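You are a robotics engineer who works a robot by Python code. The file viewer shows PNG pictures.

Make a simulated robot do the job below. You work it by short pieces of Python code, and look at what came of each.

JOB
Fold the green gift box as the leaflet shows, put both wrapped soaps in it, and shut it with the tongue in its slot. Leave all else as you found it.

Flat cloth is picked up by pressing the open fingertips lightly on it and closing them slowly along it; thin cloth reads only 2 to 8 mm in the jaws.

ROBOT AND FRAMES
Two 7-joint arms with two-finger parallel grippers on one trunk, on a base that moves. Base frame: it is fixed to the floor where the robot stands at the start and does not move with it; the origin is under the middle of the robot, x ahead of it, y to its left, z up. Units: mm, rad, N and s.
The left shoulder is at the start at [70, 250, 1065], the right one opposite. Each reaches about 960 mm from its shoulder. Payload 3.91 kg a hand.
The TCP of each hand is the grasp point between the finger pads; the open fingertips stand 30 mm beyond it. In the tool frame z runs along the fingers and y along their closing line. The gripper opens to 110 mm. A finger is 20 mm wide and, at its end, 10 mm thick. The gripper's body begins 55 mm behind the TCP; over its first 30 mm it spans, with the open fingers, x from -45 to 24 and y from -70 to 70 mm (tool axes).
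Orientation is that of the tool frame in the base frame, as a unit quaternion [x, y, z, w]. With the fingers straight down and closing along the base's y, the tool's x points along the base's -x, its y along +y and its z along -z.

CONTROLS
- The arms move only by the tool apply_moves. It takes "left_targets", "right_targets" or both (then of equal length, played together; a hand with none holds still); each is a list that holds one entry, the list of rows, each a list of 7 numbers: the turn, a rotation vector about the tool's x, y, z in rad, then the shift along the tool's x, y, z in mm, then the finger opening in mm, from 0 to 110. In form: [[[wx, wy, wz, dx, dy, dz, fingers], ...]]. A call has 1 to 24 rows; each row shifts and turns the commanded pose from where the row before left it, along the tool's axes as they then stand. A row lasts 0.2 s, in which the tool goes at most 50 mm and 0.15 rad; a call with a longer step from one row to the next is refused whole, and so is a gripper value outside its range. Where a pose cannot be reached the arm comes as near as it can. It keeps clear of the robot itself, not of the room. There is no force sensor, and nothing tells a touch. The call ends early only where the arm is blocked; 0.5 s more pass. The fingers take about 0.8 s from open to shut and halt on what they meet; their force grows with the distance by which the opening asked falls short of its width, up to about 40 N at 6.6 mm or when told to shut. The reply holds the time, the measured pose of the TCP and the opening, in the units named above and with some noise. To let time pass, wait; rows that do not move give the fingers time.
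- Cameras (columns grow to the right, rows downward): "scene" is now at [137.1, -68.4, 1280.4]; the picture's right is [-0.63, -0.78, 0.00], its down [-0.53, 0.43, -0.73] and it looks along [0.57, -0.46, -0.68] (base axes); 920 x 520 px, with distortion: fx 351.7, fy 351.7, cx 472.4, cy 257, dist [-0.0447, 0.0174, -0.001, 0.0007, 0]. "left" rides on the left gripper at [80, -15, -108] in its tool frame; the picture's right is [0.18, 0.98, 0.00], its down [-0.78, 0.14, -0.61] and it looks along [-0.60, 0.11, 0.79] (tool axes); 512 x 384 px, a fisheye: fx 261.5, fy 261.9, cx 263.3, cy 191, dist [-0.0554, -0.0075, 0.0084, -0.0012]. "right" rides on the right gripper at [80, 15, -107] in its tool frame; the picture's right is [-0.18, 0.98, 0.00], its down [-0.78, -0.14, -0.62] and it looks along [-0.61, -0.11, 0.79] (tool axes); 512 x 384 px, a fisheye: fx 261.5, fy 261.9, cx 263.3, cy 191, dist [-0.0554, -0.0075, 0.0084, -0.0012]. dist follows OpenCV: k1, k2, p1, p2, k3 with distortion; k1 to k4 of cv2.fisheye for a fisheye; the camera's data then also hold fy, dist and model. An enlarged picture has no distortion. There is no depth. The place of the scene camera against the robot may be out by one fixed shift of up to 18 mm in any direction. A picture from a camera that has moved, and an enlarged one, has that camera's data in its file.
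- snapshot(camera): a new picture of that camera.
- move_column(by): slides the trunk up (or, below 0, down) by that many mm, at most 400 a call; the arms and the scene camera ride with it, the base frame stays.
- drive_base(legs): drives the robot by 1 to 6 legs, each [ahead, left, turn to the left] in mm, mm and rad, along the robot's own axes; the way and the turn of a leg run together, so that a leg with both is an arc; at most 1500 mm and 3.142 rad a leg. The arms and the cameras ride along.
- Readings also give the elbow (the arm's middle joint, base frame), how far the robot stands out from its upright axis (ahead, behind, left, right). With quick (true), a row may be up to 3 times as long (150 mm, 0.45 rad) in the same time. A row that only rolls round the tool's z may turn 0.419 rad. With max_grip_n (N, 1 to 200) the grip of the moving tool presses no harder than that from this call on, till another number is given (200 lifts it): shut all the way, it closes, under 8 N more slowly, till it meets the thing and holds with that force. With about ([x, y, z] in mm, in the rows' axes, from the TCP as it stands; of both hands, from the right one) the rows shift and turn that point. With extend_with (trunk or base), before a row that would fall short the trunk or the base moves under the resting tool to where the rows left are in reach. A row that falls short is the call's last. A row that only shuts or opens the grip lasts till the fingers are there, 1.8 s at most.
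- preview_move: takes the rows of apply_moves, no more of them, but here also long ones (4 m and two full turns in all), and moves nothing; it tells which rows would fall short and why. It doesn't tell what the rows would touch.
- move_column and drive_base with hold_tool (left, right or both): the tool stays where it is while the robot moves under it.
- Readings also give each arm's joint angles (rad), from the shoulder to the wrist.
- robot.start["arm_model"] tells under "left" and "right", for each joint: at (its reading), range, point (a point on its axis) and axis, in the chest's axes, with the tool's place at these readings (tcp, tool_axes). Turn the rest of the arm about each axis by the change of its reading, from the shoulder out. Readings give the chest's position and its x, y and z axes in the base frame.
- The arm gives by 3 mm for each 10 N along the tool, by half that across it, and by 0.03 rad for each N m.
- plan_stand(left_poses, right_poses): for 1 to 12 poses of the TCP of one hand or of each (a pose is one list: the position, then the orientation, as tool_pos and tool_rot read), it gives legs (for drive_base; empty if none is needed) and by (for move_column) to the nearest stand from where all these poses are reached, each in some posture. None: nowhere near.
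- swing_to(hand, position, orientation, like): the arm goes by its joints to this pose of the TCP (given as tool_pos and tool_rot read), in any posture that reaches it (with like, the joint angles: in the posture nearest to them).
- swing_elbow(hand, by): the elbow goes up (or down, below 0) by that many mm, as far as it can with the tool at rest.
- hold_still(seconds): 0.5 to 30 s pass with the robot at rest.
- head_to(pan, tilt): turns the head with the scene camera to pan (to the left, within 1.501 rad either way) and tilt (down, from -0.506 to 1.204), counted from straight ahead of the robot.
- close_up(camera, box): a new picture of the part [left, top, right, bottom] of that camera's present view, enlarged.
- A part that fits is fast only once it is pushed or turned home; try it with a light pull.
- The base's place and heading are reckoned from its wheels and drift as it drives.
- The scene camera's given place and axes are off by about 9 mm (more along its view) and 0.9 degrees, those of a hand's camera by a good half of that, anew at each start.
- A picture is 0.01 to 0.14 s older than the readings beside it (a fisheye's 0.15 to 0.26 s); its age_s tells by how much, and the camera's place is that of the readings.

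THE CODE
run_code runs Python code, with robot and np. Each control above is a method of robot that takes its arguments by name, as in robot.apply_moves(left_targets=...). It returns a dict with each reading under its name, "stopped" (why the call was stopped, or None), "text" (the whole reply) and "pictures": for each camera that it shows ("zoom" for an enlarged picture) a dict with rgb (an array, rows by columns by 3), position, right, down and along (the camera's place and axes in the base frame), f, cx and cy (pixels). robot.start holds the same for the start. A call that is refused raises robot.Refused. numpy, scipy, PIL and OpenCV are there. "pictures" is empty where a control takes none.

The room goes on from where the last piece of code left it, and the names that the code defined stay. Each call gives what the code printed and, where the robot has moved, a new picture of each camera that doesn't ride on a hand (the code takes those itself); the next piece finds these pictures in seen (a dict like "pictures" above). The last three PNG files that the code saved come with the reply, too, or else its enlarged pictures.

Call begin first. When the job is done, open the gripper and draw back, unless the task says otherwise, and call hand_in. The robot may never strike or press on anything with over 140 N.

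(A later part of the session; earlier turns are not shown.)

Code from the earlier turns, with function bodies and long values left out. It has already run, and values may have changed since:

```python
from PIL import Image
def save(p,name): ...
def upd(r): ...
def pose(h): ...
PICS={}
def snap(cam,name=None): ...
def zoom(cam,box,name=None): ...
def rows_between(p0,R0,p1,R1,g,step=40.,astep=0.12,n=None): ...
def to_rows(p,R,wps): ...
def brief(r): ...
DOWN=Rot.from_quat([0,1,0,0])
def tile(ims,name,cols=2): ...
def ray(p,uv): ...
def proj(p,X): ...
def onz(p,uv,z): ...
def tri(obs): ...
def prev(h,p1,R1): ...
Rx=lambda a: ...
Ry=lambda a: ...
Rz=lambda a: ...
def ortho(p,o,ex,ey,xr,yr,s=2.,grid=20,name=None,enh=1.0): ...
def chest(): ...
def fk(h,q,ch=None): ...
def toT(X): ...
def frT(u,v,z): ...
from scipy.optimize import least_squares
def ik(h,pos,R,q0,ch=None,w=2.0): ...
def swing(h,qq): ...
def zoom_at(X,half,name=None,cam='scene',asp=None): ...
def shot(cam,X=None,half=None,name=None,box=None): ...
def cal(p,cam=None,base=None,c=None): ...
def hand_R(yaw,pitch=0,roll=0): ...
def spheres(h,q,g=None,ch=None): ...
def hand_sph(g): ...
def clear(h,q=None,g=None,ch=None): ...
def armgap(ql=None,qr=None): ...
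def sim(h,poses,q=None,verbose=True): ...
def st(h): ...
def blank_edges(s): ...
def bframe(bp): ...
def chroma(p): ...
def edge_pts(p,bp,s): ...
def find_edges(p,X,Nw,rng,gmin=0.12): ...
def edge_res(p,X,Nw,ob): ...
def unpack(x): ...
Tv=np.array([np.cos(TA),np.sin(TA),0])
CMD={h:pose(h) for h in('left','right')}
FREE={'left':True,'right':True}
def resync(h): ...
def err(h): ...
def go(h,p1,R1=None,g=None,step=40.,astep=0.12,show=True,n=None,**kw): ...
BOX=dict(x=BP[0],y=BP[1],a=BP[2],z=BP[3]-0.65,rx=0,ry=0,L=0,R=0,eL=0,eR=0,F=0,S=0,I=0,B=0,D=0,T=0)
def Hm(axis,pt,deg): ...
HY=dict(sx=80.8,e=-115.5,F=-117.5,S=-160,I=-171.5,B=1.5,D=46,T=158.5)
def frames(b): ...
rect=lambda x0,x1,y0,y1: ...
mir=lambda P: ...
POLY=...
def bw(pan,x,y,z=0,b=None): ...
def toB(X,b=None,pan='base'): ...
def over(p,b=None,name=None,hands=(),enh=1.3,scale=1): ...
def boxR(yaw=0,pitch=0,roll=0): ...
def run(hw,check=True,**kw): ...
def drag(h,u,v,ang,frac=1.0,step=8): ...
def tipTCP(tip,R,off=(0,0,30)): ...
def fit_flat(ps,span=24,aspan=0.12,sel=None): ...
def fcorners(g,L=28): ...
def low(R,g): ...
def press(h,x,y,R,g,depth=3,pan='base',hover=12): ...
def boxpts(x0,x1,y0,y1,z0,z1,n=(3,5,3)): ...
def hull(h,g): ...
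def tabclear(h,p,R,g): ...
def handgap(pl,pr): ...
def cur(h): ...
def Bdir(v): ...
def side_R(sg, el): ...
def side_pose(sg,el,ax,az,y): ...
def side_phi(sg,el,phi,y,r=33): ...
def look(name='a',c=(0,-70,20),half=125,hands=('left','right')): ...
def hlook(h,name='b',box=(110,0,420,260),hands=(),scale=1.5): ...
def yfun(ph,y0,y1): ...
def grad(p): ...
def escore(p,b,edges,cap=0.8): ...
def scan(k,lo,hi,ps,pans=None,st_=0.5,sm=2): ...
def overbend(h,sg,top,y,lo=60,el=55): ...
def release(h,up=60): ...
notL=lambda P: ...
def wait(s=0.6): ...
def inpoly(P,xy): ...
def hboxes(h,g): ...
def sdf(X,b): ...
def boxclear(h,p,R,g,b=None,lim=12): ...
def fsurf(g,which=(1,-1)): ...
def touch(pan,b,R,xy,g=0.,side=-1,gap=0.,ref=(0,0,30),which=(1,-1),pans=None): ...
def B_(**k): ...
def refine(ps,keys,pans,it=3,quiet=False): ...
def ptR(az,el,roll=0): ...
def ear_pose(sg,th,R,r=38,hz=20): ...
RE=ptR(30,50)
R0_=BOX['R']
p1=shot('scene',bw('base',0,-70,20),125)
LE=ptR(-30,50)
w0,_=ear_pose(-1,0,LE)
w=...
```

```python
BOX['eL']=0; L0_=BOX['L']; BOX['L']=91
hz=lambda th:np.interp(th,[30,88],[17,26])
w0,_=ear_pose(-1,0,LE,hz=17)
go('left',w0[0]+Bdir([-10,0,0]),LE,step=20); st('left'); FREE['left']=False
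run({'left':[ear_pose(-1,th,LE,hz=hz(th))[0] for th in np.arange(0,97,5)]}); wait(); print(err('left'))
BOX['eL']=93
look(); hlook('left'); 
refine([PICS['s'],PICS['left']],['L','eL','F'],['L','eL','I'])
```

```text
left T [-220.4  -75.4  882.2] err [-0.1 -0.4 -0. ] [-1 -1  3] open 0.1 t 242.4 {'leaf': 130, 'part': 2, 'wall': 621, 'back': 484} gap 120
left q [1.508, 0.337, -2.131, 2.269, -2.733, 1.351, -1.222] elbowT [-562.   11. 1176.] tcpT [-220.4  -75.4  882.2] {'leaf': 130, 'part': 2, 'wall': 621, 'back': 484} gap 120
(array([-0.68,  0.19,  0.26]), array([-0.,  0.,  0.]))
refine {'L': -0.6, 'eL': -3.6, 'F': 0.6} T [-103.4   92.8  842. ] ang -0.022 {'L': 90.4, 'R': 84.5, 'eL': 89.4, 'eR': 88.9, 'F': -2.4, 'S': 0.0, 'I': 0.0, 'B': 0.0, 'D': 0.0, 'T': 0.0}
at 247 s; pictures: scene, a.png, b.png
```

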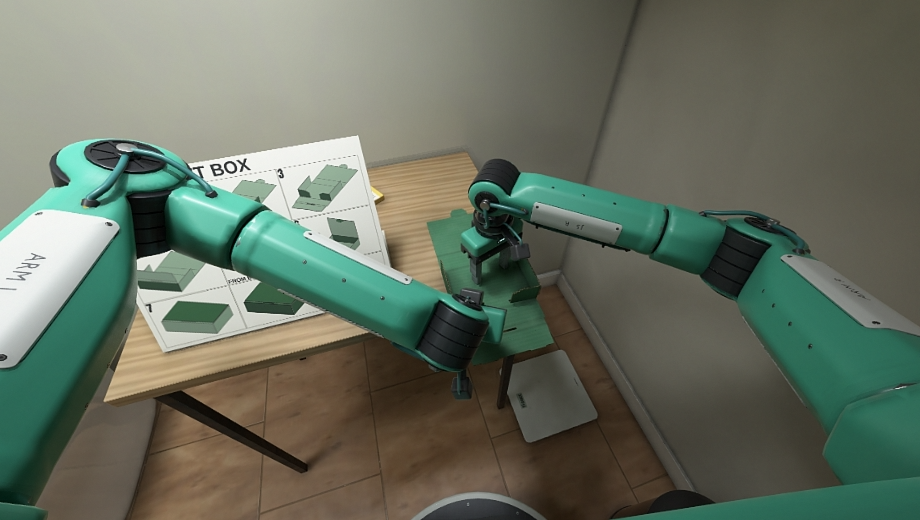

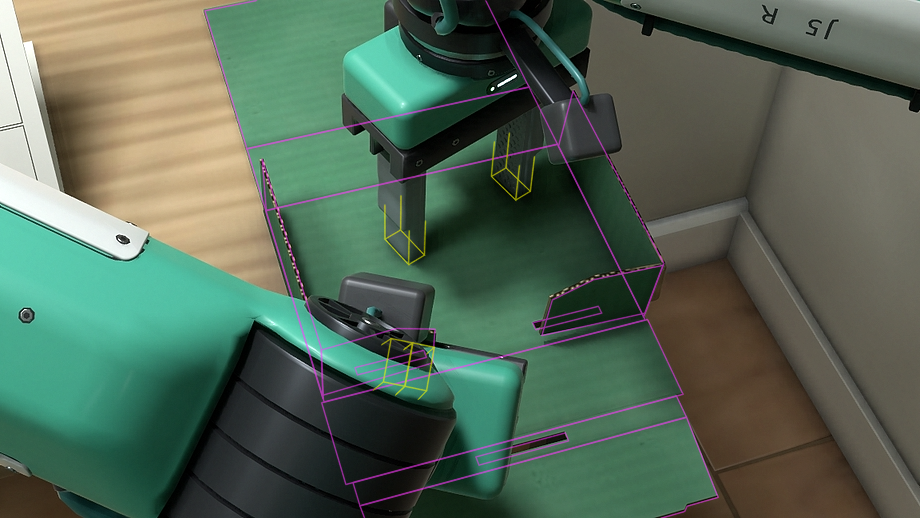

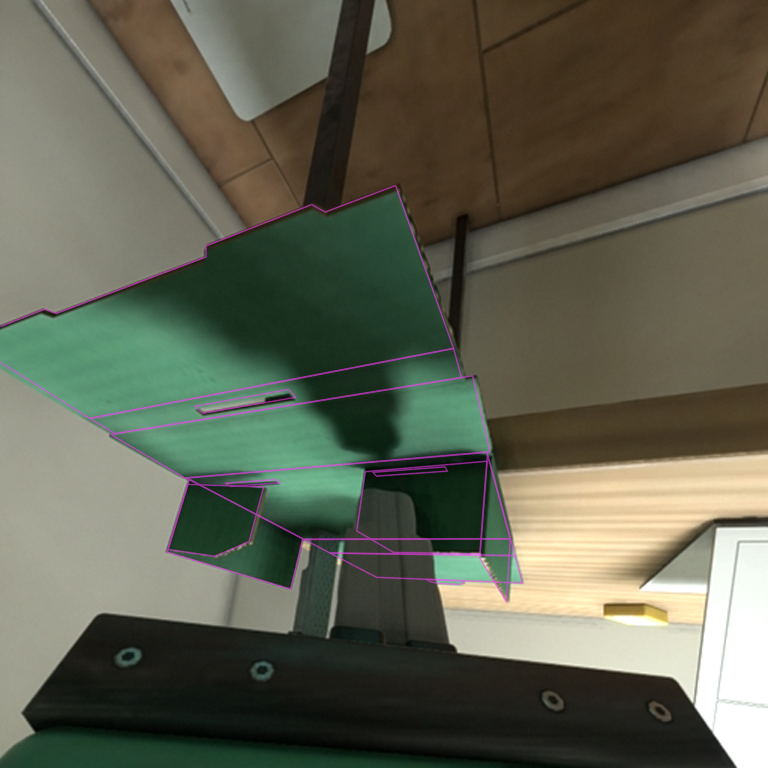

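```python
BOX['L']=90
run({'left':[ear_pose(-1,th,LE,hz=26)[0] for th in np.r_[np.arange(100,133,4),134]]}); wait(); print(err('left'))
hlook('left',None); BOX['eL']=132; refine([PICS['left']],['eL'],['eL']); over(PICS['left'],name='b')
run({'left':[ear_pose(-1,th,LE,hz=26)[0] for th in np.arange(127,54,-8)]}); FREE['left']=True
go('left',CMD['left'][0]+Bdir([-10,-10,50]),step=25)
go('left',bw('base',-170,-160,110),ptR(-30,70)); wait()
look(None); hlook('left',None); scan('eL',60,120,[PICS['s'],PICS['left']],sm=4); refine([PICS['s'],PICS['left']],['L','eL','R','eR','F'],['L','eL','R','eR','I'])
over(PICS['s'],name='a');
```

```text
(array([-0.26, -0.5 ,  0.88]), array([-0.,  0.,  0.]))
refine {'eL': 1.8} T [-103.4   92.8  842. ] ang -0.022 {'L': 90.0, 'R': 84.5, 'eL': 133.8, 'eR': 88.9, 'F': -2.4, 'S': 0.0, 'I': 0.0, 'B': 0.0, 'D': 0.0, 'T': 0.0}
left T [-182.5  -78.   942.2] err [-0.7 -0.8  1. ] [-2  1  0] open 0.1 t 253.9 {'leaf': 166, 'part': 0, 'wall': 583, 'back': 480} gap 83
left T [-276.7  -65.5  952.1] err [ 0.1 -1.8  0.1] [-2  5 -1] open 0.1 t 255.6 {'leaf': 140, 'part': 2, 'wall': 666, 'back': 501} gap 138
eL [(93.0, 76.3), (79.5, 32.2)]
refine {'L': -3.0, 'eL': -2.4, 'R': 0.0, 'eR': 0.6, 'F': 0.6} T [-103.4   92.8  842. ] ang -0.022 {'L': 87.0, 'R': 84.5, 'eL': 90.6, 'eR': 89.5, 'F': -1.8, 'S': 0.0, 'I': 0.0, 'B': 0.0, 'D': 0.0, 'T': 0.0}
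at 256 s; pictures: scene, b.png, a.png
```

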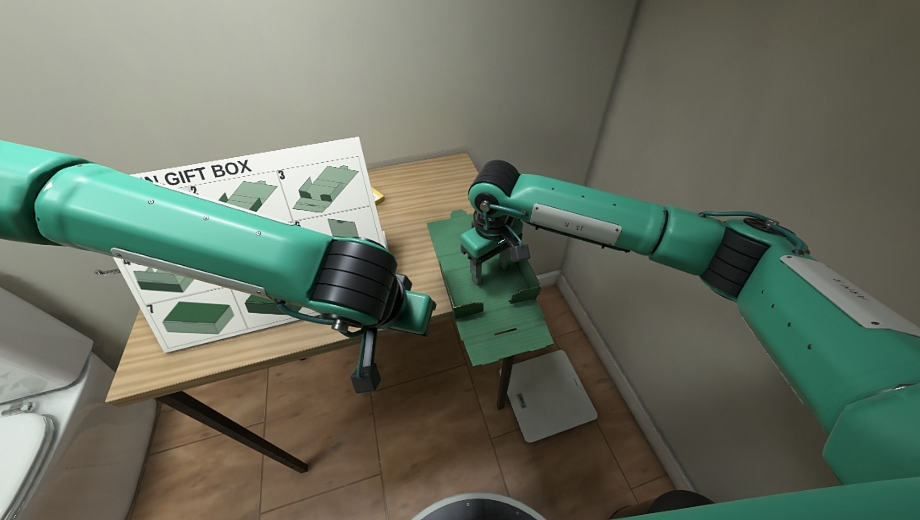

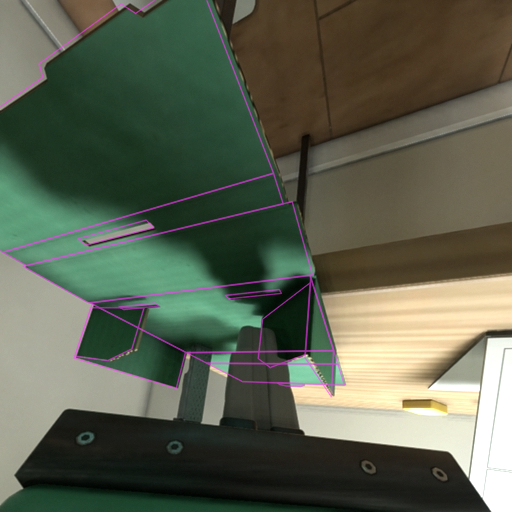

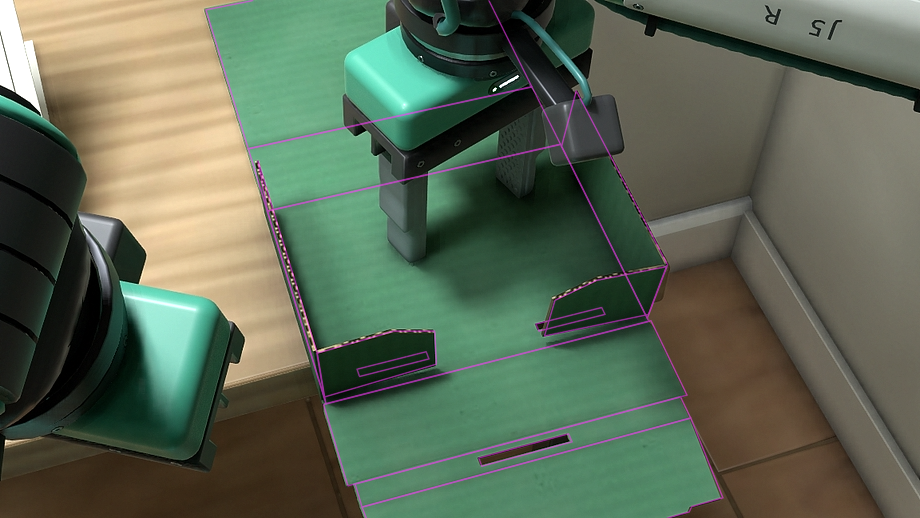

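```python
release('right',90)
r=upd(robot.swing_elbow(hand='right',by=110)); st('right')
go('right',CMD['right'][0],boxR(-1.3),show=False); st('right')
RH=Rz(BOX['a'])*Ry(0.3)*Rz(-np.pi+0.001)*DOWN; print(RH.apply([0,0,1])@Tv,RH.apply([1,0,0])@Tv)
go('right',bw('base',5,-10,125),RH,70); st('right')
```

```text
right T [-90.8  61.7 959.4] err [-1.5 -0.6  0.3] [-3  1  1] open 59.8 t 258.5 {'leaf': 155, 'part': 2, 'wall': 186, 'back': 448} gap 134
right q [1.541, 0.48, -1.714, 1.662, -1.616, 1.417, -2.484] elbowT [ 203. -162. 1208.] tcpT [-91.   62.5 959.7] {'leaf': 155, 'part': 2, 'wall': 176, 'back': 450} gap 133
right q [1.525, 0.483, -1.686, 1.663, -1.634, 1.44, -0.834] elbowT [ 205. -162. 1203.] tcpT [-89.4  63.  958.8] {'leaf': 143, 'part': 2, 'wall': 174, 'back': 432} gap 90
-0.29545128664704684 0.9551348076688244
right T [-99.7  82.5 967.6] err [-0.9 -0.1  0.5] [-6 -1 -5] open 70.0 t 266.7 {'leaf': 125, 'part': 2, 'wall': 224, 'back': 326} gap 163
right q [1.511, 0.339, -1.672, 1.354, -1.384, 1.642, 0.84] elbowT [ 155. -130. 1197.] tcpT [-99.7  82.5 967.6] {'leaf': 125, 'part': 2, 'wall': 224, 'back': 326} gap 163
at 267 s; pictures: scene
```

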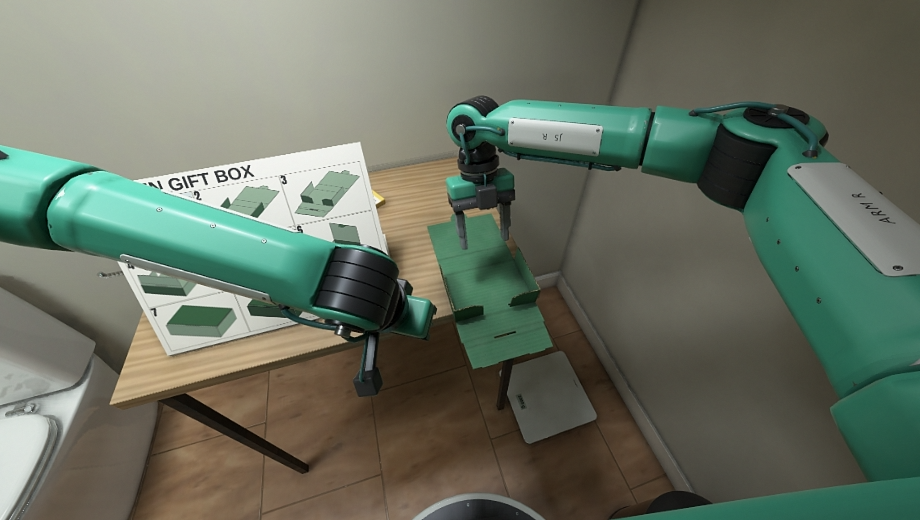

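```python
press('right',5,-22,RH,70)
wait(); look(None); hlook('right',None); fit_flat([PICS['s']],span=3,aspan=0.02,sel=lambda P:(abs(P[:,0])<82)&(P[:,1]>-120)); refine([PICS['s']],['L','R','eR','eL','F'],['L','R','eL','eR','I'])
over(PICS['right'],name='b',scale=1.5)
RF=ptR(-12,50)
def front_pose(F,Sa,I,R,r=26,x=0,g=0.,**k):
    b=B_(F=F,S=Sa,I=I); return touch('I',b,R,(x,HY['I']-r),g=g,pans=['I','S'],**k),b
seq=[(-3,0,0),(10,6,5),(25,12,9),(43,20,15),(60,20,15),(75,20,15),(90,20,15),(90,43,31)]
for s_ in seq:
    w,b=front_pose(*s_,RF); print(s_,toB(w[0]+RF.apply([0,0,30])).round(),boxclear('left',*w,b),'hands',handgap(w,cur('right')).round(),tabclear('left',*w).round())
w0=front_pose(*seq[0],RF)[0]
sim('left',[(w0[0]+Bdir([0,-30,60]),RF),(w0[0]+Bdir([0,-25,-8]),RF)]+[front_pose(*s_,RF)[0][:2] for s_ in seq[::3]]);
```

```text
right T [-98.   78.7 873.4] err [ 0.7 -0.9  2.7] [ 0 -4 -4] open 70.0 t 269.0 {'leaf': 113, 'part': 2, 'wall': 233, 'back': 328} gap 166
fit shift [-0.65 -0.47  0.  ] n [21] med 0.09 -> T [-104.2   92.3  842. ] ang -0.021
refine {'L': 0.6, 'R': 0.6, 'eR': 0.6, 'eL': 0.0, 'F': 0.6} T [-104.2   92.3  842. ] ang -0.021 {'L': 87.6, 'R': 85.1, 'eL': 90.6, 'eR': 90.1, 'F': -1.2, 'S': 0.0, 'I': 0.0, 'B': 0.0, 'D': 0.0, 'T': 0.0}
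(-3, 0, 0) [  -0. -195.  -46.] ['I:F+ -0.3'] hands 162.0 93.0
(10, 6, 5) [   0. -203.   -1.] ['I:f+ -0.1'] hands 163.0 101.0
(25, 12, 9) [   0. -193.   34.] ['I:f+ -0.1'] hands 156.0 100.0
(43, 20, 15) [   0. -170.   62.] ['I:f+ 0.8'] hands 126.0 97.0
(60, 20, 15) [   0. -148.   75.] ['I:f+ 0.5'] hands 101.0 92.0
(75, 20, 15) [   0. -126.   79.] ['I:f+ 1.2'] hands 79.0 83.0
(90, 20, 15) [   0. -103.   77.] ['I:f+ 0.8'] hands 57.0 73.0
(90, 43, 31) [  0. -86.  63.] ['I:f+ 0.4'] hands 49.0 57.0
left [-113.18 -151.6   878.66] {'leaf': 152, 'wall': 494, 'back': 483, 'gap': 146} ikerr 0.0 q [ 1.39 -0.12 -2.03  2.01 -2.49  1.7  -0.89]
left [-113.08 -146.6   810.66] {'leaf': 152, 'wall': 494, 'back': 521, 'gap': 170} ikerr 0.0 q [ 1.3  -0.13 -2.14  1.89 -2.59  1.61 -0.87]
left [-112.56 -121.61  818.66] {'leaf': 152, 'wall': 493, 'back': 518, 'gap': 164} ikerr 0.0 q [ 1.33 -0.1  -2.13  1.89 -2.58  1.57 -0.91]
left [-112.05  -96.74  927.32] {'leaf': 159, 'wall': 493, 'back': 498, 'gap': 129} ikerr 0.0 q [ 1.51 -0.03 -1.95  2.01 -2.4   1.63 -1.01]
left [-110.66  -29.04  942.38] {'leaf': 170, 'wall': 491, 'back': 489, 'gap': 61} ikerr 0.0 q [ 1.56  0.06 -1.93  1.93 -2.38  1.5  -1.14]
at 270 s; pictures: scene, b.png
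```

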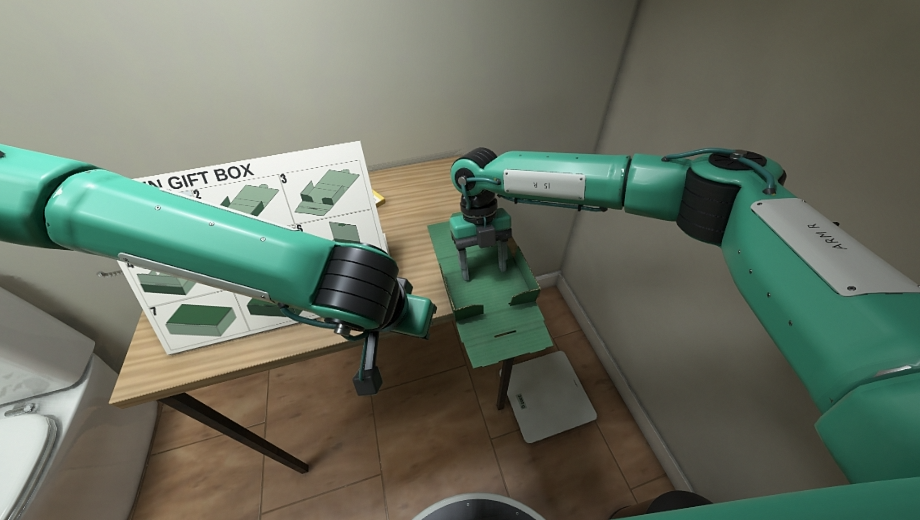

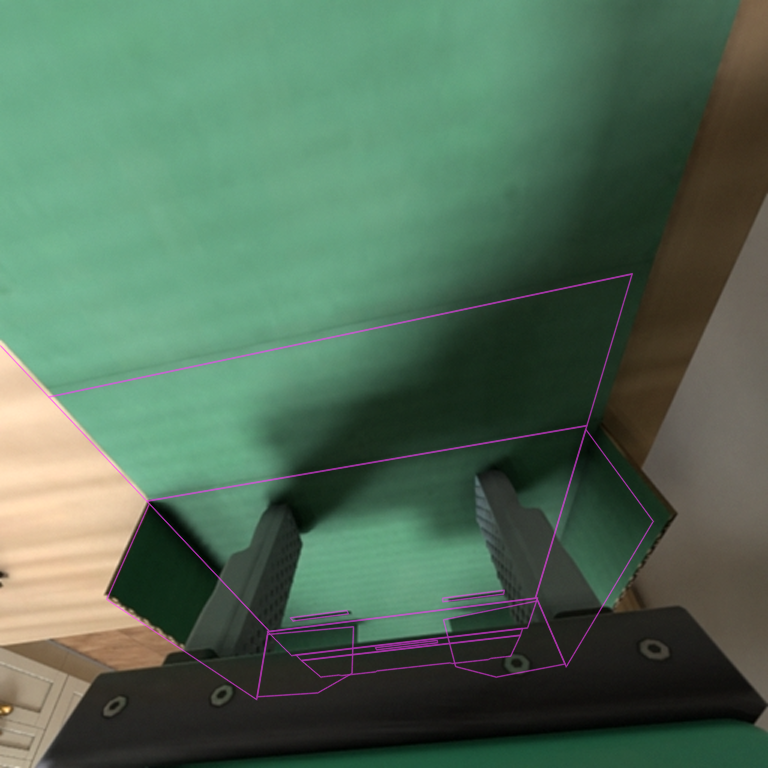

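```python
wait(1)
i1=hlook('right',None,hands=['right']); 
p=shot('scene',bw('base',0,0,20),90); i2=over(p,hands=['right'])
Image.fromarray(i1).save('a.png'); Image.fromarray(i2).save('b.png'); print(err('right'), PICS['right']['position'],toB(PICS['right']['position']))
```

```text
(array([ 0.73, -0.86,  2.57]), array([ 0., -0., -0.])) [ 580.49 -425.48  952.59] [ 20.6   95.39 110.55]
at 271 s; pictures: scene, a.png, b.png
```

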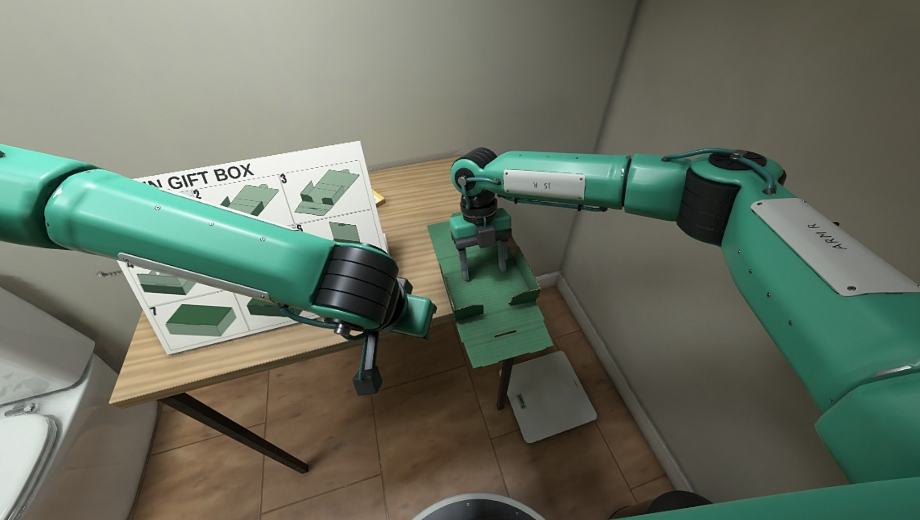

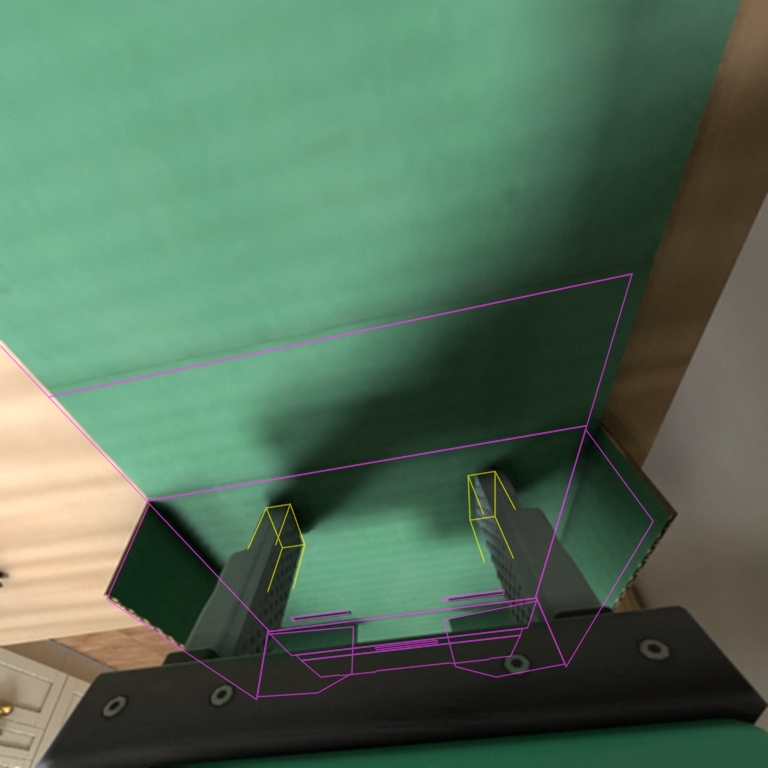

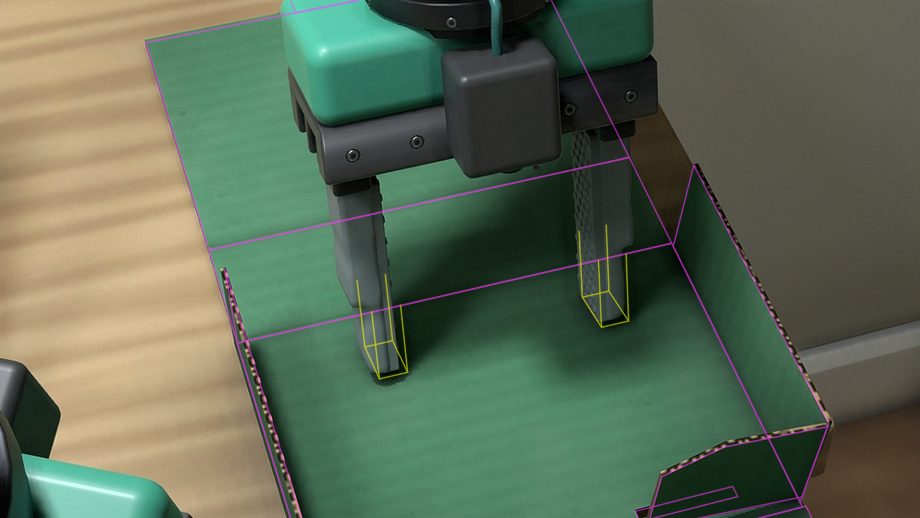

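```python
def interp_seq(seq,d=5):
    out=[]
    for a,b in zip(seq[:-1],seq[1:]):
        a=np.array(a,float);b=np.array(b,float); n=max(1,int(np.ceil(abs(b-a)[:3].sum()/d)))
        out+=[tuple(a+(b-a)*(i+1)/n) for i in range(n)]
    return out
w0=front_pose(-3,0,0,RF,r=30)[0]
go('left',w0[0]+Bdir([-40,-35,110]),RF); go('left',w0[0]+Bdir([0,-30,60]),RF); go('left',w0[0]+Bdir([0,-30,-4]),RF,step=25); st('left')
go('left',w0[0]+Bdir([0,0,-4]),RF,step=10); FREE['left']=False
run({'left':[front_pose(*s_,RF,r=float(np.interp(s_[0],[0,40],[30,27])))[0] for s_ in interp_seq(seq[:5],6)]}); wait()
BOX.update(F=60,S=20,I=15); print(err('left'),err('right'))
look(); hlook('left');
```

```text
left T [-153.2 -159.1  934. ] err [ 0.1  0.8 -0. ] [ 2 -3  3] open 0.1 t 272.0 {'leaf': 185, 'part': 0, 'wall': 535, 'back': 503} gap 144
left T [-113.5 -155.9  882.8] err [-0.2 -0.  -1.1] [ 2 -3  1] open 0.1 t 273.0 {'leaf': 181, 'part': 0, 'wall': 495, 'back': 517} gap 140
left T [-113.3 -157.   819.4] err [ 0.  -1.  -0.6] [ 2 -3  1] open 0.1 t 274.1 {'leaf': 172, 'part': 0, 'wall': 496, 'back': 528} gap 185
left q [1.396, -0.201, -2.197, 1.937, -2.501, 1.595, -0.757] elbowT [-355.  -34. 1140.] tcpT [-113.3 -157.   819.4] {'leaf': 172, 'part': 0, 'wall': 496, 'back': 528} gap 185
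left T [-112.6 -126.3  820.4] err [ 0.1 -0.3  0.3] [ 1 -1  0] open 0.1 t 275.3 {'leaf': 168, 'part': 0, 'wall': 495, 'back': 519} gap 168
(array([-0.54, -0.73,  0.31]), array([ 0., -0.,  0.])) (array([0.28, 0.4 , 3.67]), array([ 0., -0., -0.]))
at 280 s; pictures: scene, a.png, b.png
```

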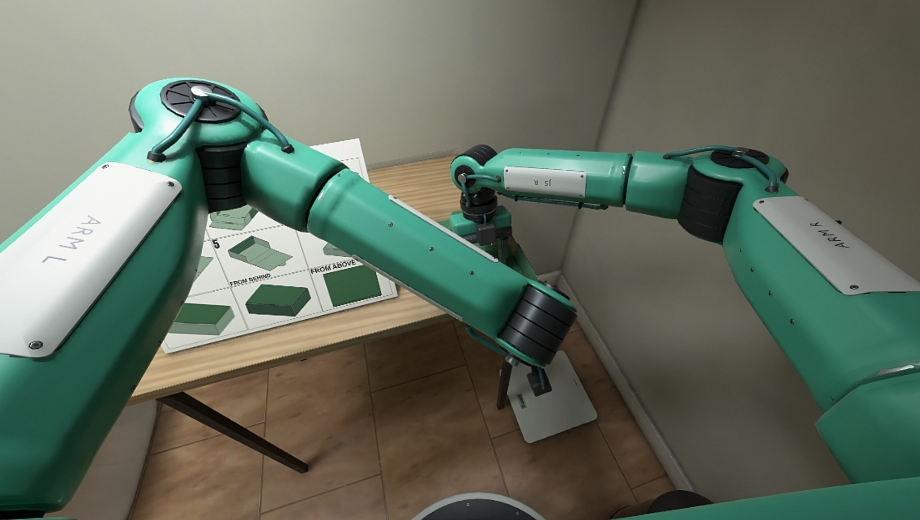

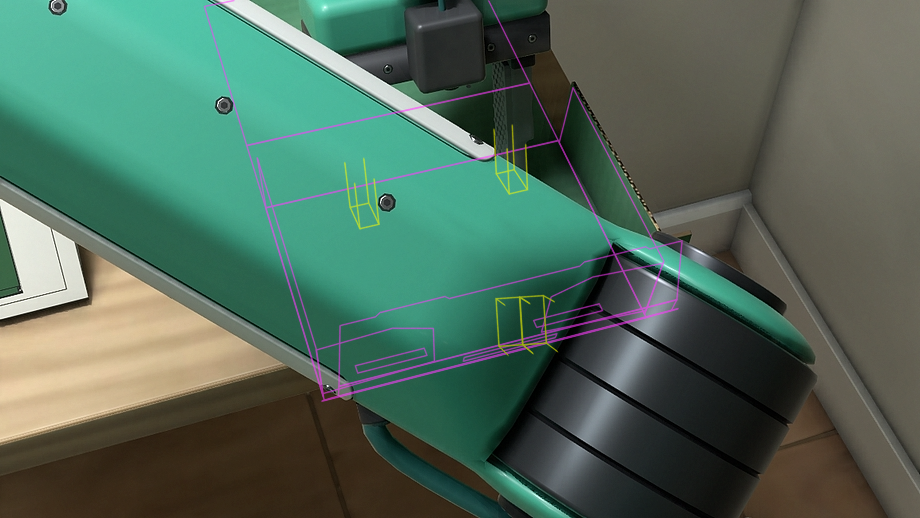

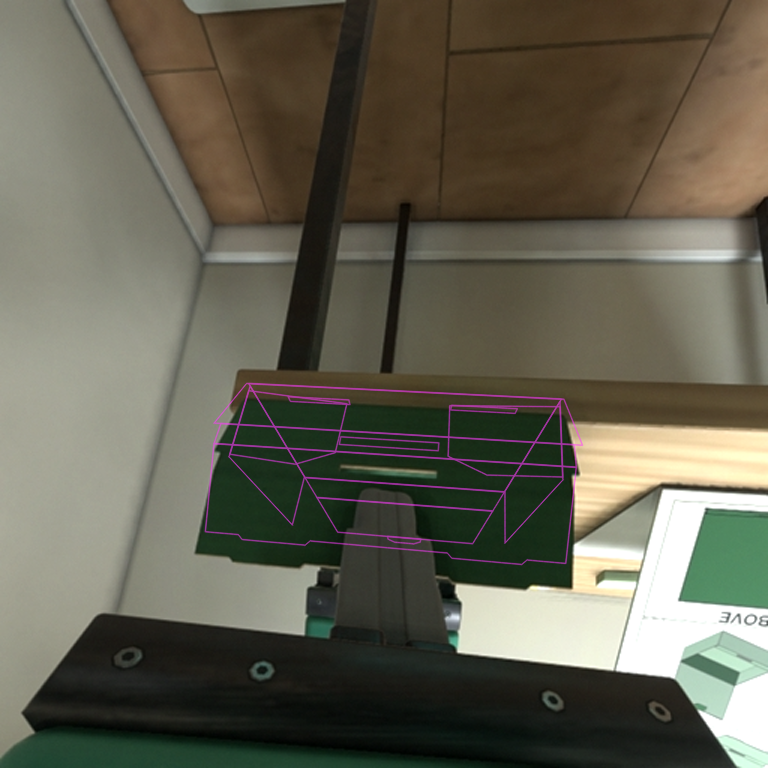

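```python
def fitpts(obs,keys,prior=None,quiet=False):
    """obs: list of (picture, panel, (x,y), (u,v))"""
    sc=np.array([0.01 if k=='a' else 1 for k in keys]); x0=np.array([BOX[k] for k in keys],float)
    def f(x):
        b=B_(**dict(zip(keys,x))); F=frames(b); R=[]
        for p,pan,xy,uv in obs:
            X=(F[pan]@[xy[0],xy[1],0,1])[:3]; R+=list((proj(p,[X])[0]-uv)*np.linalg.norm(X-p['position'])/p['f'])
        return np.r_[R,(x-x0)/sc*(prior or 0.02)]
    s=least_squares(f,x0,x_scale=sc); BOX.update(dict(zip(keys,map(float,s.x))))
    if not quiet: print({k:round(BOX[k],3 if k=='a' else 1) for k in keys},'res mm',np.round(s.fun[:2*len(obs)],1))
p=PICS['left']; k=1/1.5
fitpts([(p,'I',(76.1,-212),(196*k,552*k)),(p,'I',(-76.1,-212),(573*k,586*k)),(p,'F',(82,-160),(214*k,451*k)),(p,'F',(-82,-160),(579*k,475*k)),(p,'S',(21.7,-165.5),(341*k,469*k)),(p,'S',(-21.7,-165.5),(436*k,475*k)),(p,'F',(-82,-117.5),(565*k,411*k))],['rx','F','S','I'])
over(p,name='a',scale=1.5); hlook('right');
```

```text
{'rx': -3.9, 'F': 65.0, 'S': 13.9, 'I': -3.9} res mm [-0.8 -0.5 -1.5 -0.   0.6 -0.6 -1.6 -0.4 -1.1 -0.2 -0.5  0.2 -1.2  1.1]
at 280 s; pictures: a.png, b.png
```

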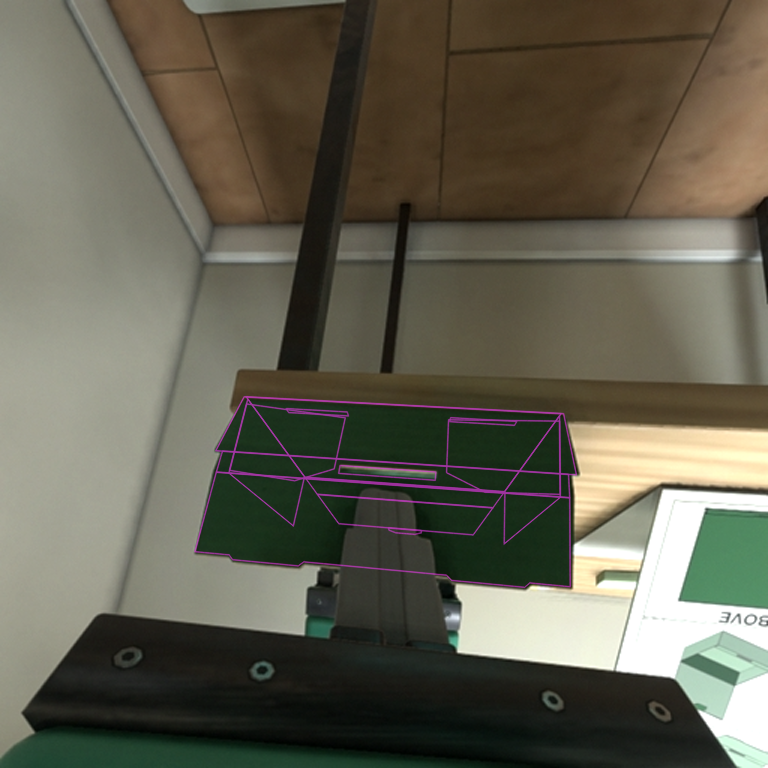

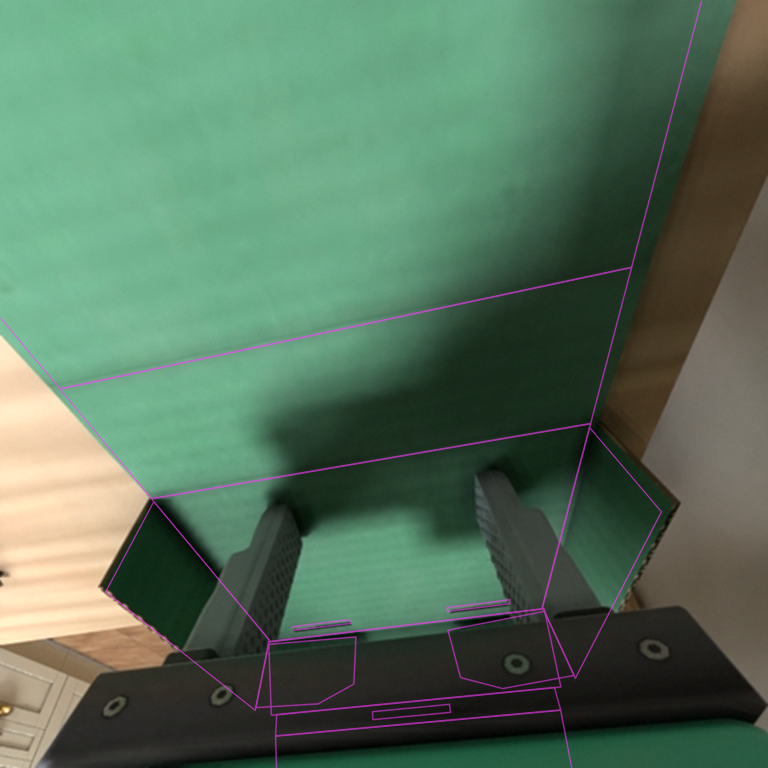

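```python
tip=CMD['left'][0]+RF.apply([0,0,30]); r_now=HY['I']-toB(tip,pan='I')[1]; print(r_now,toB(tip,pan='I'))
BOX['rx']=0
go('right',CMD['right'][0]-[0,0,1.5])
run({'left':[front_pose(*s_,RF,r=r_now-1)[0] for s_ in interp_seq([(67,12,0),(70,10,2),(90,12,5)],3)]}); wait()
BOX.update(F=90,S=12,I=5); print(err('left'),err('right'))
hlook('left','a'); hlook('right');
```

```text
19.307458374499788 [  -0.   -190.81  -10.42]
right T [-98.4  79.8 874. ] err [0.3 0.3 4.8] [ 0 -4 -1] open 69.9 t 280.4 {'leaf': 114, 'part': 2, 'wall': 231, 'back': 327} gap 106
(array([-0.34, -0.04,  0.11]), array([ 0., -0.,  0.])) (array([0.28, 0.4 , 3.77]), array([ 0., -0., -0.]))
at 284 s; pictures: scene, a.png, b.png
```

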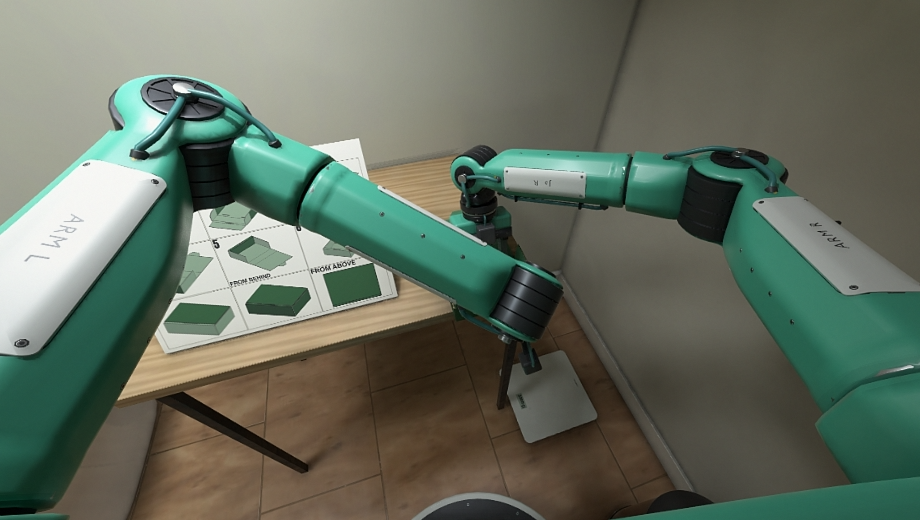

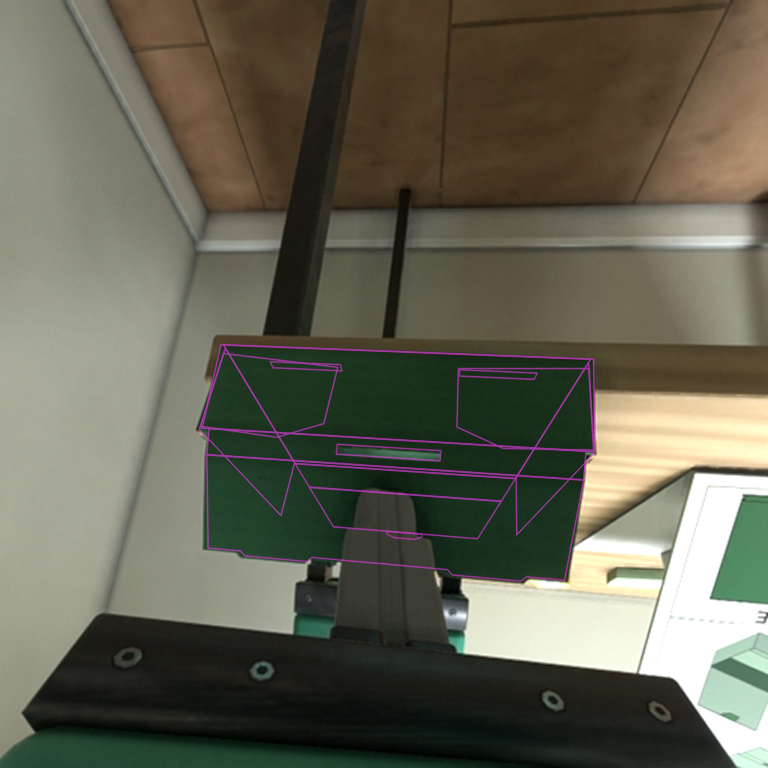

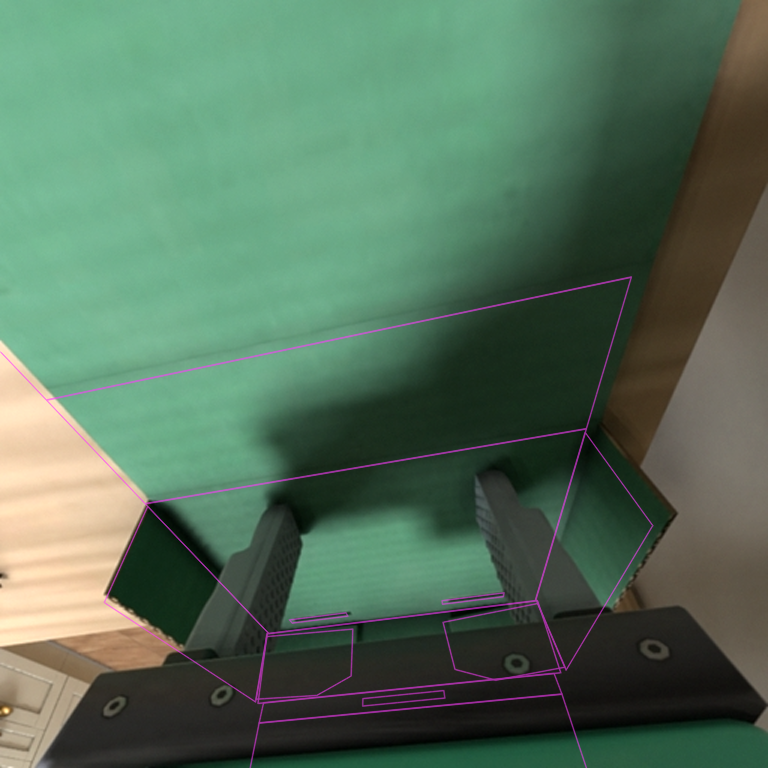

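```python
sq=interp_seq([(90,12,5),(91,50,10),(91,88,15)],5)
W=[front_pose(*s_,RF,r=r_now-1) for s_ in sq]
print(toB(W[-1][0][0]+RF.apply([0,0,30])),boxclear('left',*W[-1][0],W[-1][1]),handgap(W[-1][0],cur('right')))
run({'left':[w for w,b in W]}); wait()
BOX.update(F=90,S=88,I=15); print(err('left'),err('right'))
hlook('left','a'); look('b');
```

```text
[  0.   -85.27  47.19] ['S:f- 6.2', 'I:f+ 0.7'] 56.871631263574336
(array([-0.2 , -0.57,  1.68]), array([-0., -0., -0.])) (array([0.26, 0.6 , 3.77]), array([-0.  , -0.01, -0.  ]))
at 288 s; pictures: scene, a.png, b.png
```

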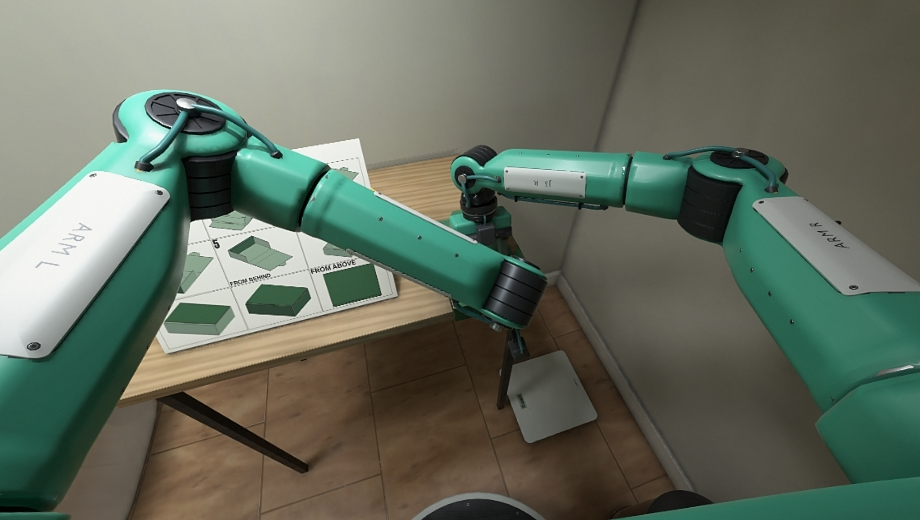

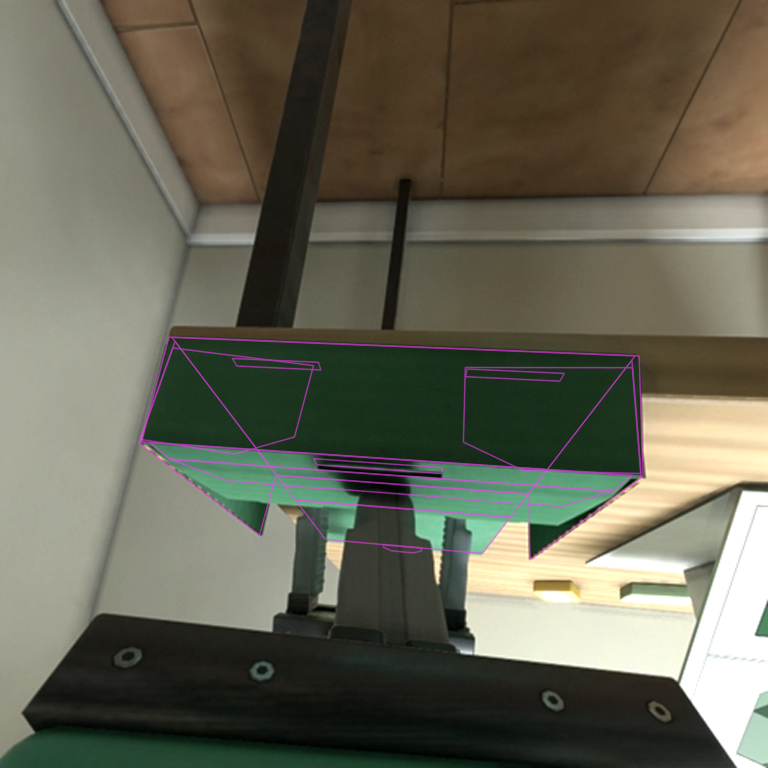

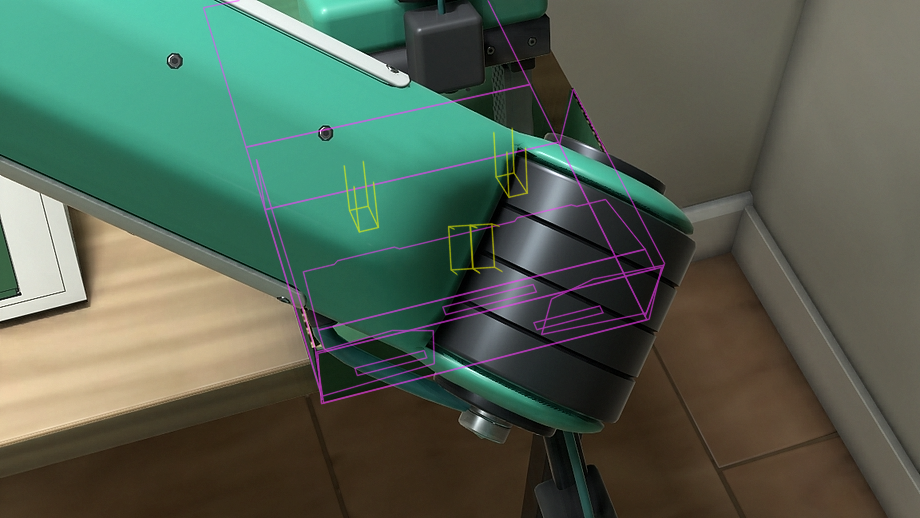

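```python
run({'left':[front_pose(*s_,RF,r=r_now-1)[0] for s_ in interp_seq([(91,88,15),(88,55,5),(60,40,0),(35,25,0)],9)]}); FREE['left']=True
go('left',CMD['left'][0]+Bdir([0,-25,35]))
def rollR(tau): return Rz(BOX['a'])*Ry(-np.radians(tau))*Rz(np.pi/2)*DOWN
sim('left',[(bw('base',-20,-200,140),rollR(15))])
go('left',bw('base',-20,-200,140),rollR(15),42); st('left'); wait()
look('a'); hlook('left');
```

```text
left T [-112.9 -129.7  943.2] err [-0.2 -0.5 -0.8] [ 2 -1 -1] open 0.1 t 292.9 {'leaf': 195, 'part': 0, 'wall': 496, 'back': 506} gap 117
left [-128.26 -107.24  982.04] {'leaf': 132, 'wall': 440, 'back': 501, 'gap': 51} ikerr 0.0 q [ 1.24  0.08 -1.46  1.97 -2.09  1.88  0.38]
left T [-129.2 -108.1  982. ] err [-0.8 -0.8 -0. ] [ 3 -4 -2] open 42.6 t 296.5 {'leaf': 152, 'part': 0, 'wall': 443, 'back': 490} gap 55
left q [1.443, 0.087, -1.614, 1.981, -1.944, 1.702, 0.485] elbowT [-461.    6. 1171.] tcpT [-129.2 -108.1  982. ] {'leaf': 152, 'part': 0, 'wall': 443, 'back': 490} gap 55
at 297 s; pictures: scene, a.png, b.png
```

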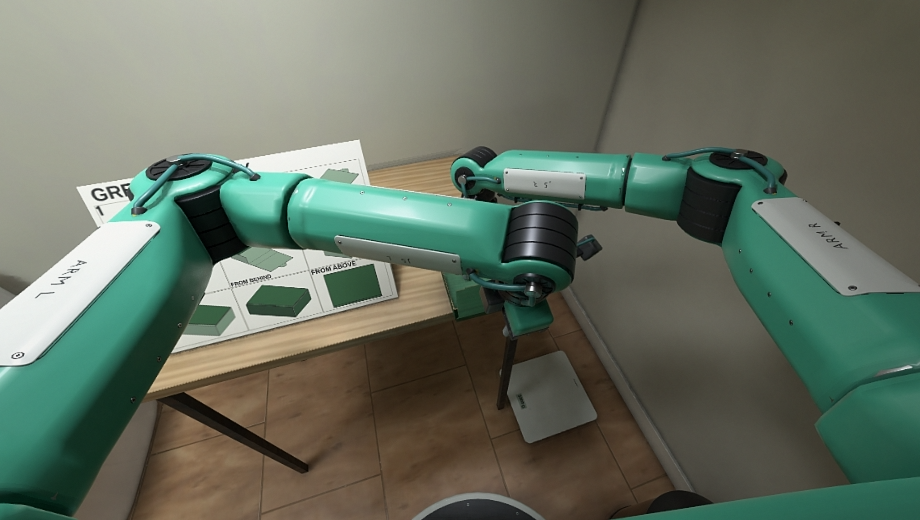

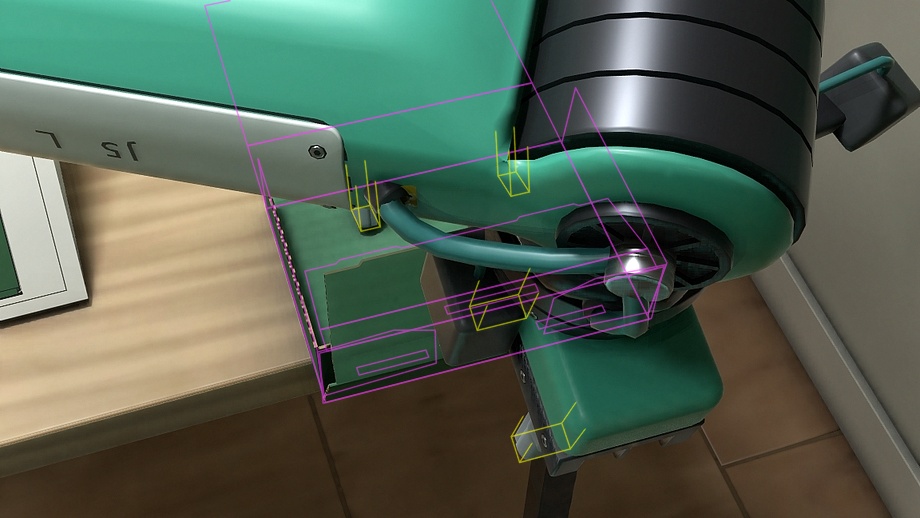

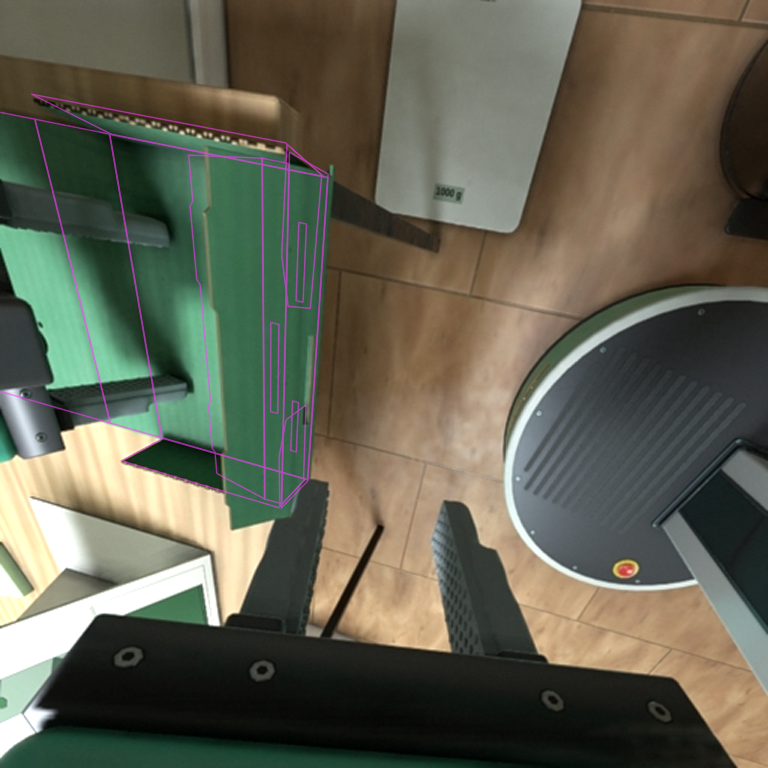

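```python
p=PICS['left']; ps=PICS['s']; k=1/1.5
BOX.update(F=60,S=45,I=15)
fitpts([(p,'I',(76.1,-212),(207*k,148*k)),(p,'I',(-76.1,-212),(232*k,529*k)),(p,'F',(82,-160),(332*k,166*k)),(p,'I',(-78.7,-171.5),(292*k,515*k)),(ps,'I',(-76.1,-212),(326,277)),(ps,'I',(-78.7,-171.5),(333,383))],['F','S','I'])
refine([p,ps],['F','S','I'],['F','S','I'])
over(p,name='a',scale=1.5)
def two(Sa,I,tau,r=28,F=90,g=None,gap=0.3,x=0):
    b=B_(F=F,S=Sa,I=I); R=rollR(tau); gg=g or 30.
    for it in range(6):
        w=touch('I',b,R,(x,HY['I']-r),g=gg,ref=(0,-(gg/2+2),30),which=(-1,),pans=['I','S'])
        if g is not None: break
        M=frames(b)['F']; L=(w[0]+R.apply(fsurf(gg,(1,)))-M[:3,3])@M[:3,:3]; m=inpoly(POLY['F'][0],L[:,:2])
        if not m.any(): raise ValueError('outer finger misses the wall')
        d=(-L[m,2]).min()-0.65-gap; gg=gg-d/np.cos(np.radians(tau+F-90))
    return w,b
for s_ in[(90,10,18),(95,25,15),(98,40,12),(98,52,8),(96,64,4),(93,77,1),(90,90,0)]:
    w,b=two(*s_); print(s_,'g',round(w[2],1),'outer tip',toB(w[0]+w[1].apply([0,w[2]/2,30])).round(1),'inner',toB(w[0]+w[1].apply([0,-w[2]/2,30])).round(1),boxclear('left',*w,b,5),handgap(w,cur('right')).round(),'tab',toB(bw('I',45,-214,b=b)).round(1))
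```

```text
{'F': 66.0, 'S': 35.1, 'I': 26.2} res mm [ 0.6 -3.3  0.8 -1.6  0.7 -2.5  3.7  0.  -1.2  1.3  0.7 -5.7]
refine {'F': 1.2, 'S': 1.2, 'I': 0.0} T [-104.2   92.3  842. ] ang -0.021 {'L': 87.6, 'R': 85.1, 'eL': 90.6, 'eR': 90.1, 'F': 67.2, 'S': 36.3, 'I': 26.2, 'B': 0.0, 'D': 0.0, 'T': 0.0}
(90, 10, 18) g 40.4 outer tip [  -0.  -118.5   26.1] inner [ -0.  -80.1  38.6] ['F:f+ 0.5', 'I:f- 0.3'] 40.0 tab [ 45.  -64.1  35.1]
(95, 25, 15) g 37.0 outer tip [  -0.  -118.5   19.2] inner [ -0.  -82.7  28.8] ['F:f+ 0.9', 'I:f- 0.6'] 35.0 tab [ 45.  -69.2  20.2]
(98, 40, 12) g 31.6 outer tip [  -0.  -118.5   14.7] inner [ -0.  -87.6  21.3] ['F:f+ 0.9', 'I:f- 0.7'] 29.0 tab [ 45.  -77.7   9.3]
(98, 52, 8) g 26.8 outer tip [  -0.  -118.5   13.9] inner [ -0.  -91.9  17.6] ['F:f+ 0.4', 'S:F+ 4.3', 'I:f- 0.6'] 23.0 tab [ 45.  -84.9   4.1]
(96, 64, 4) g 22.4 outer tip [  -0.  -118.5   14.2] inner [  0.  -96.1  15.7] ['F:f+ 0.5', 'S:F+ 2.3', 'I:f- 0.5'] 17.0 tab [ 45.  -91.5   1.4]
(93, 77, 1) g 17.9 outer tip [  -0.  -118.5   14.4] inner [  -0.  -100.6   14.7] ['F:f+ 0.4', 'S:F+ 0.8', 'I:f- 0.3'] 14.0 tab [ 45.  -98.6   0. ]
(90, 90, 0) g 13.1 outer tip [  -0.  -118.5   14.5] inner [  -0.  -105.4   14.5] ['F:F+ 0.3', 'S:F- -0.0', 'I:f- -0.0'] 15.0 tab [  45. -106.    0.]
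at 297 s; pictures: a.png
```

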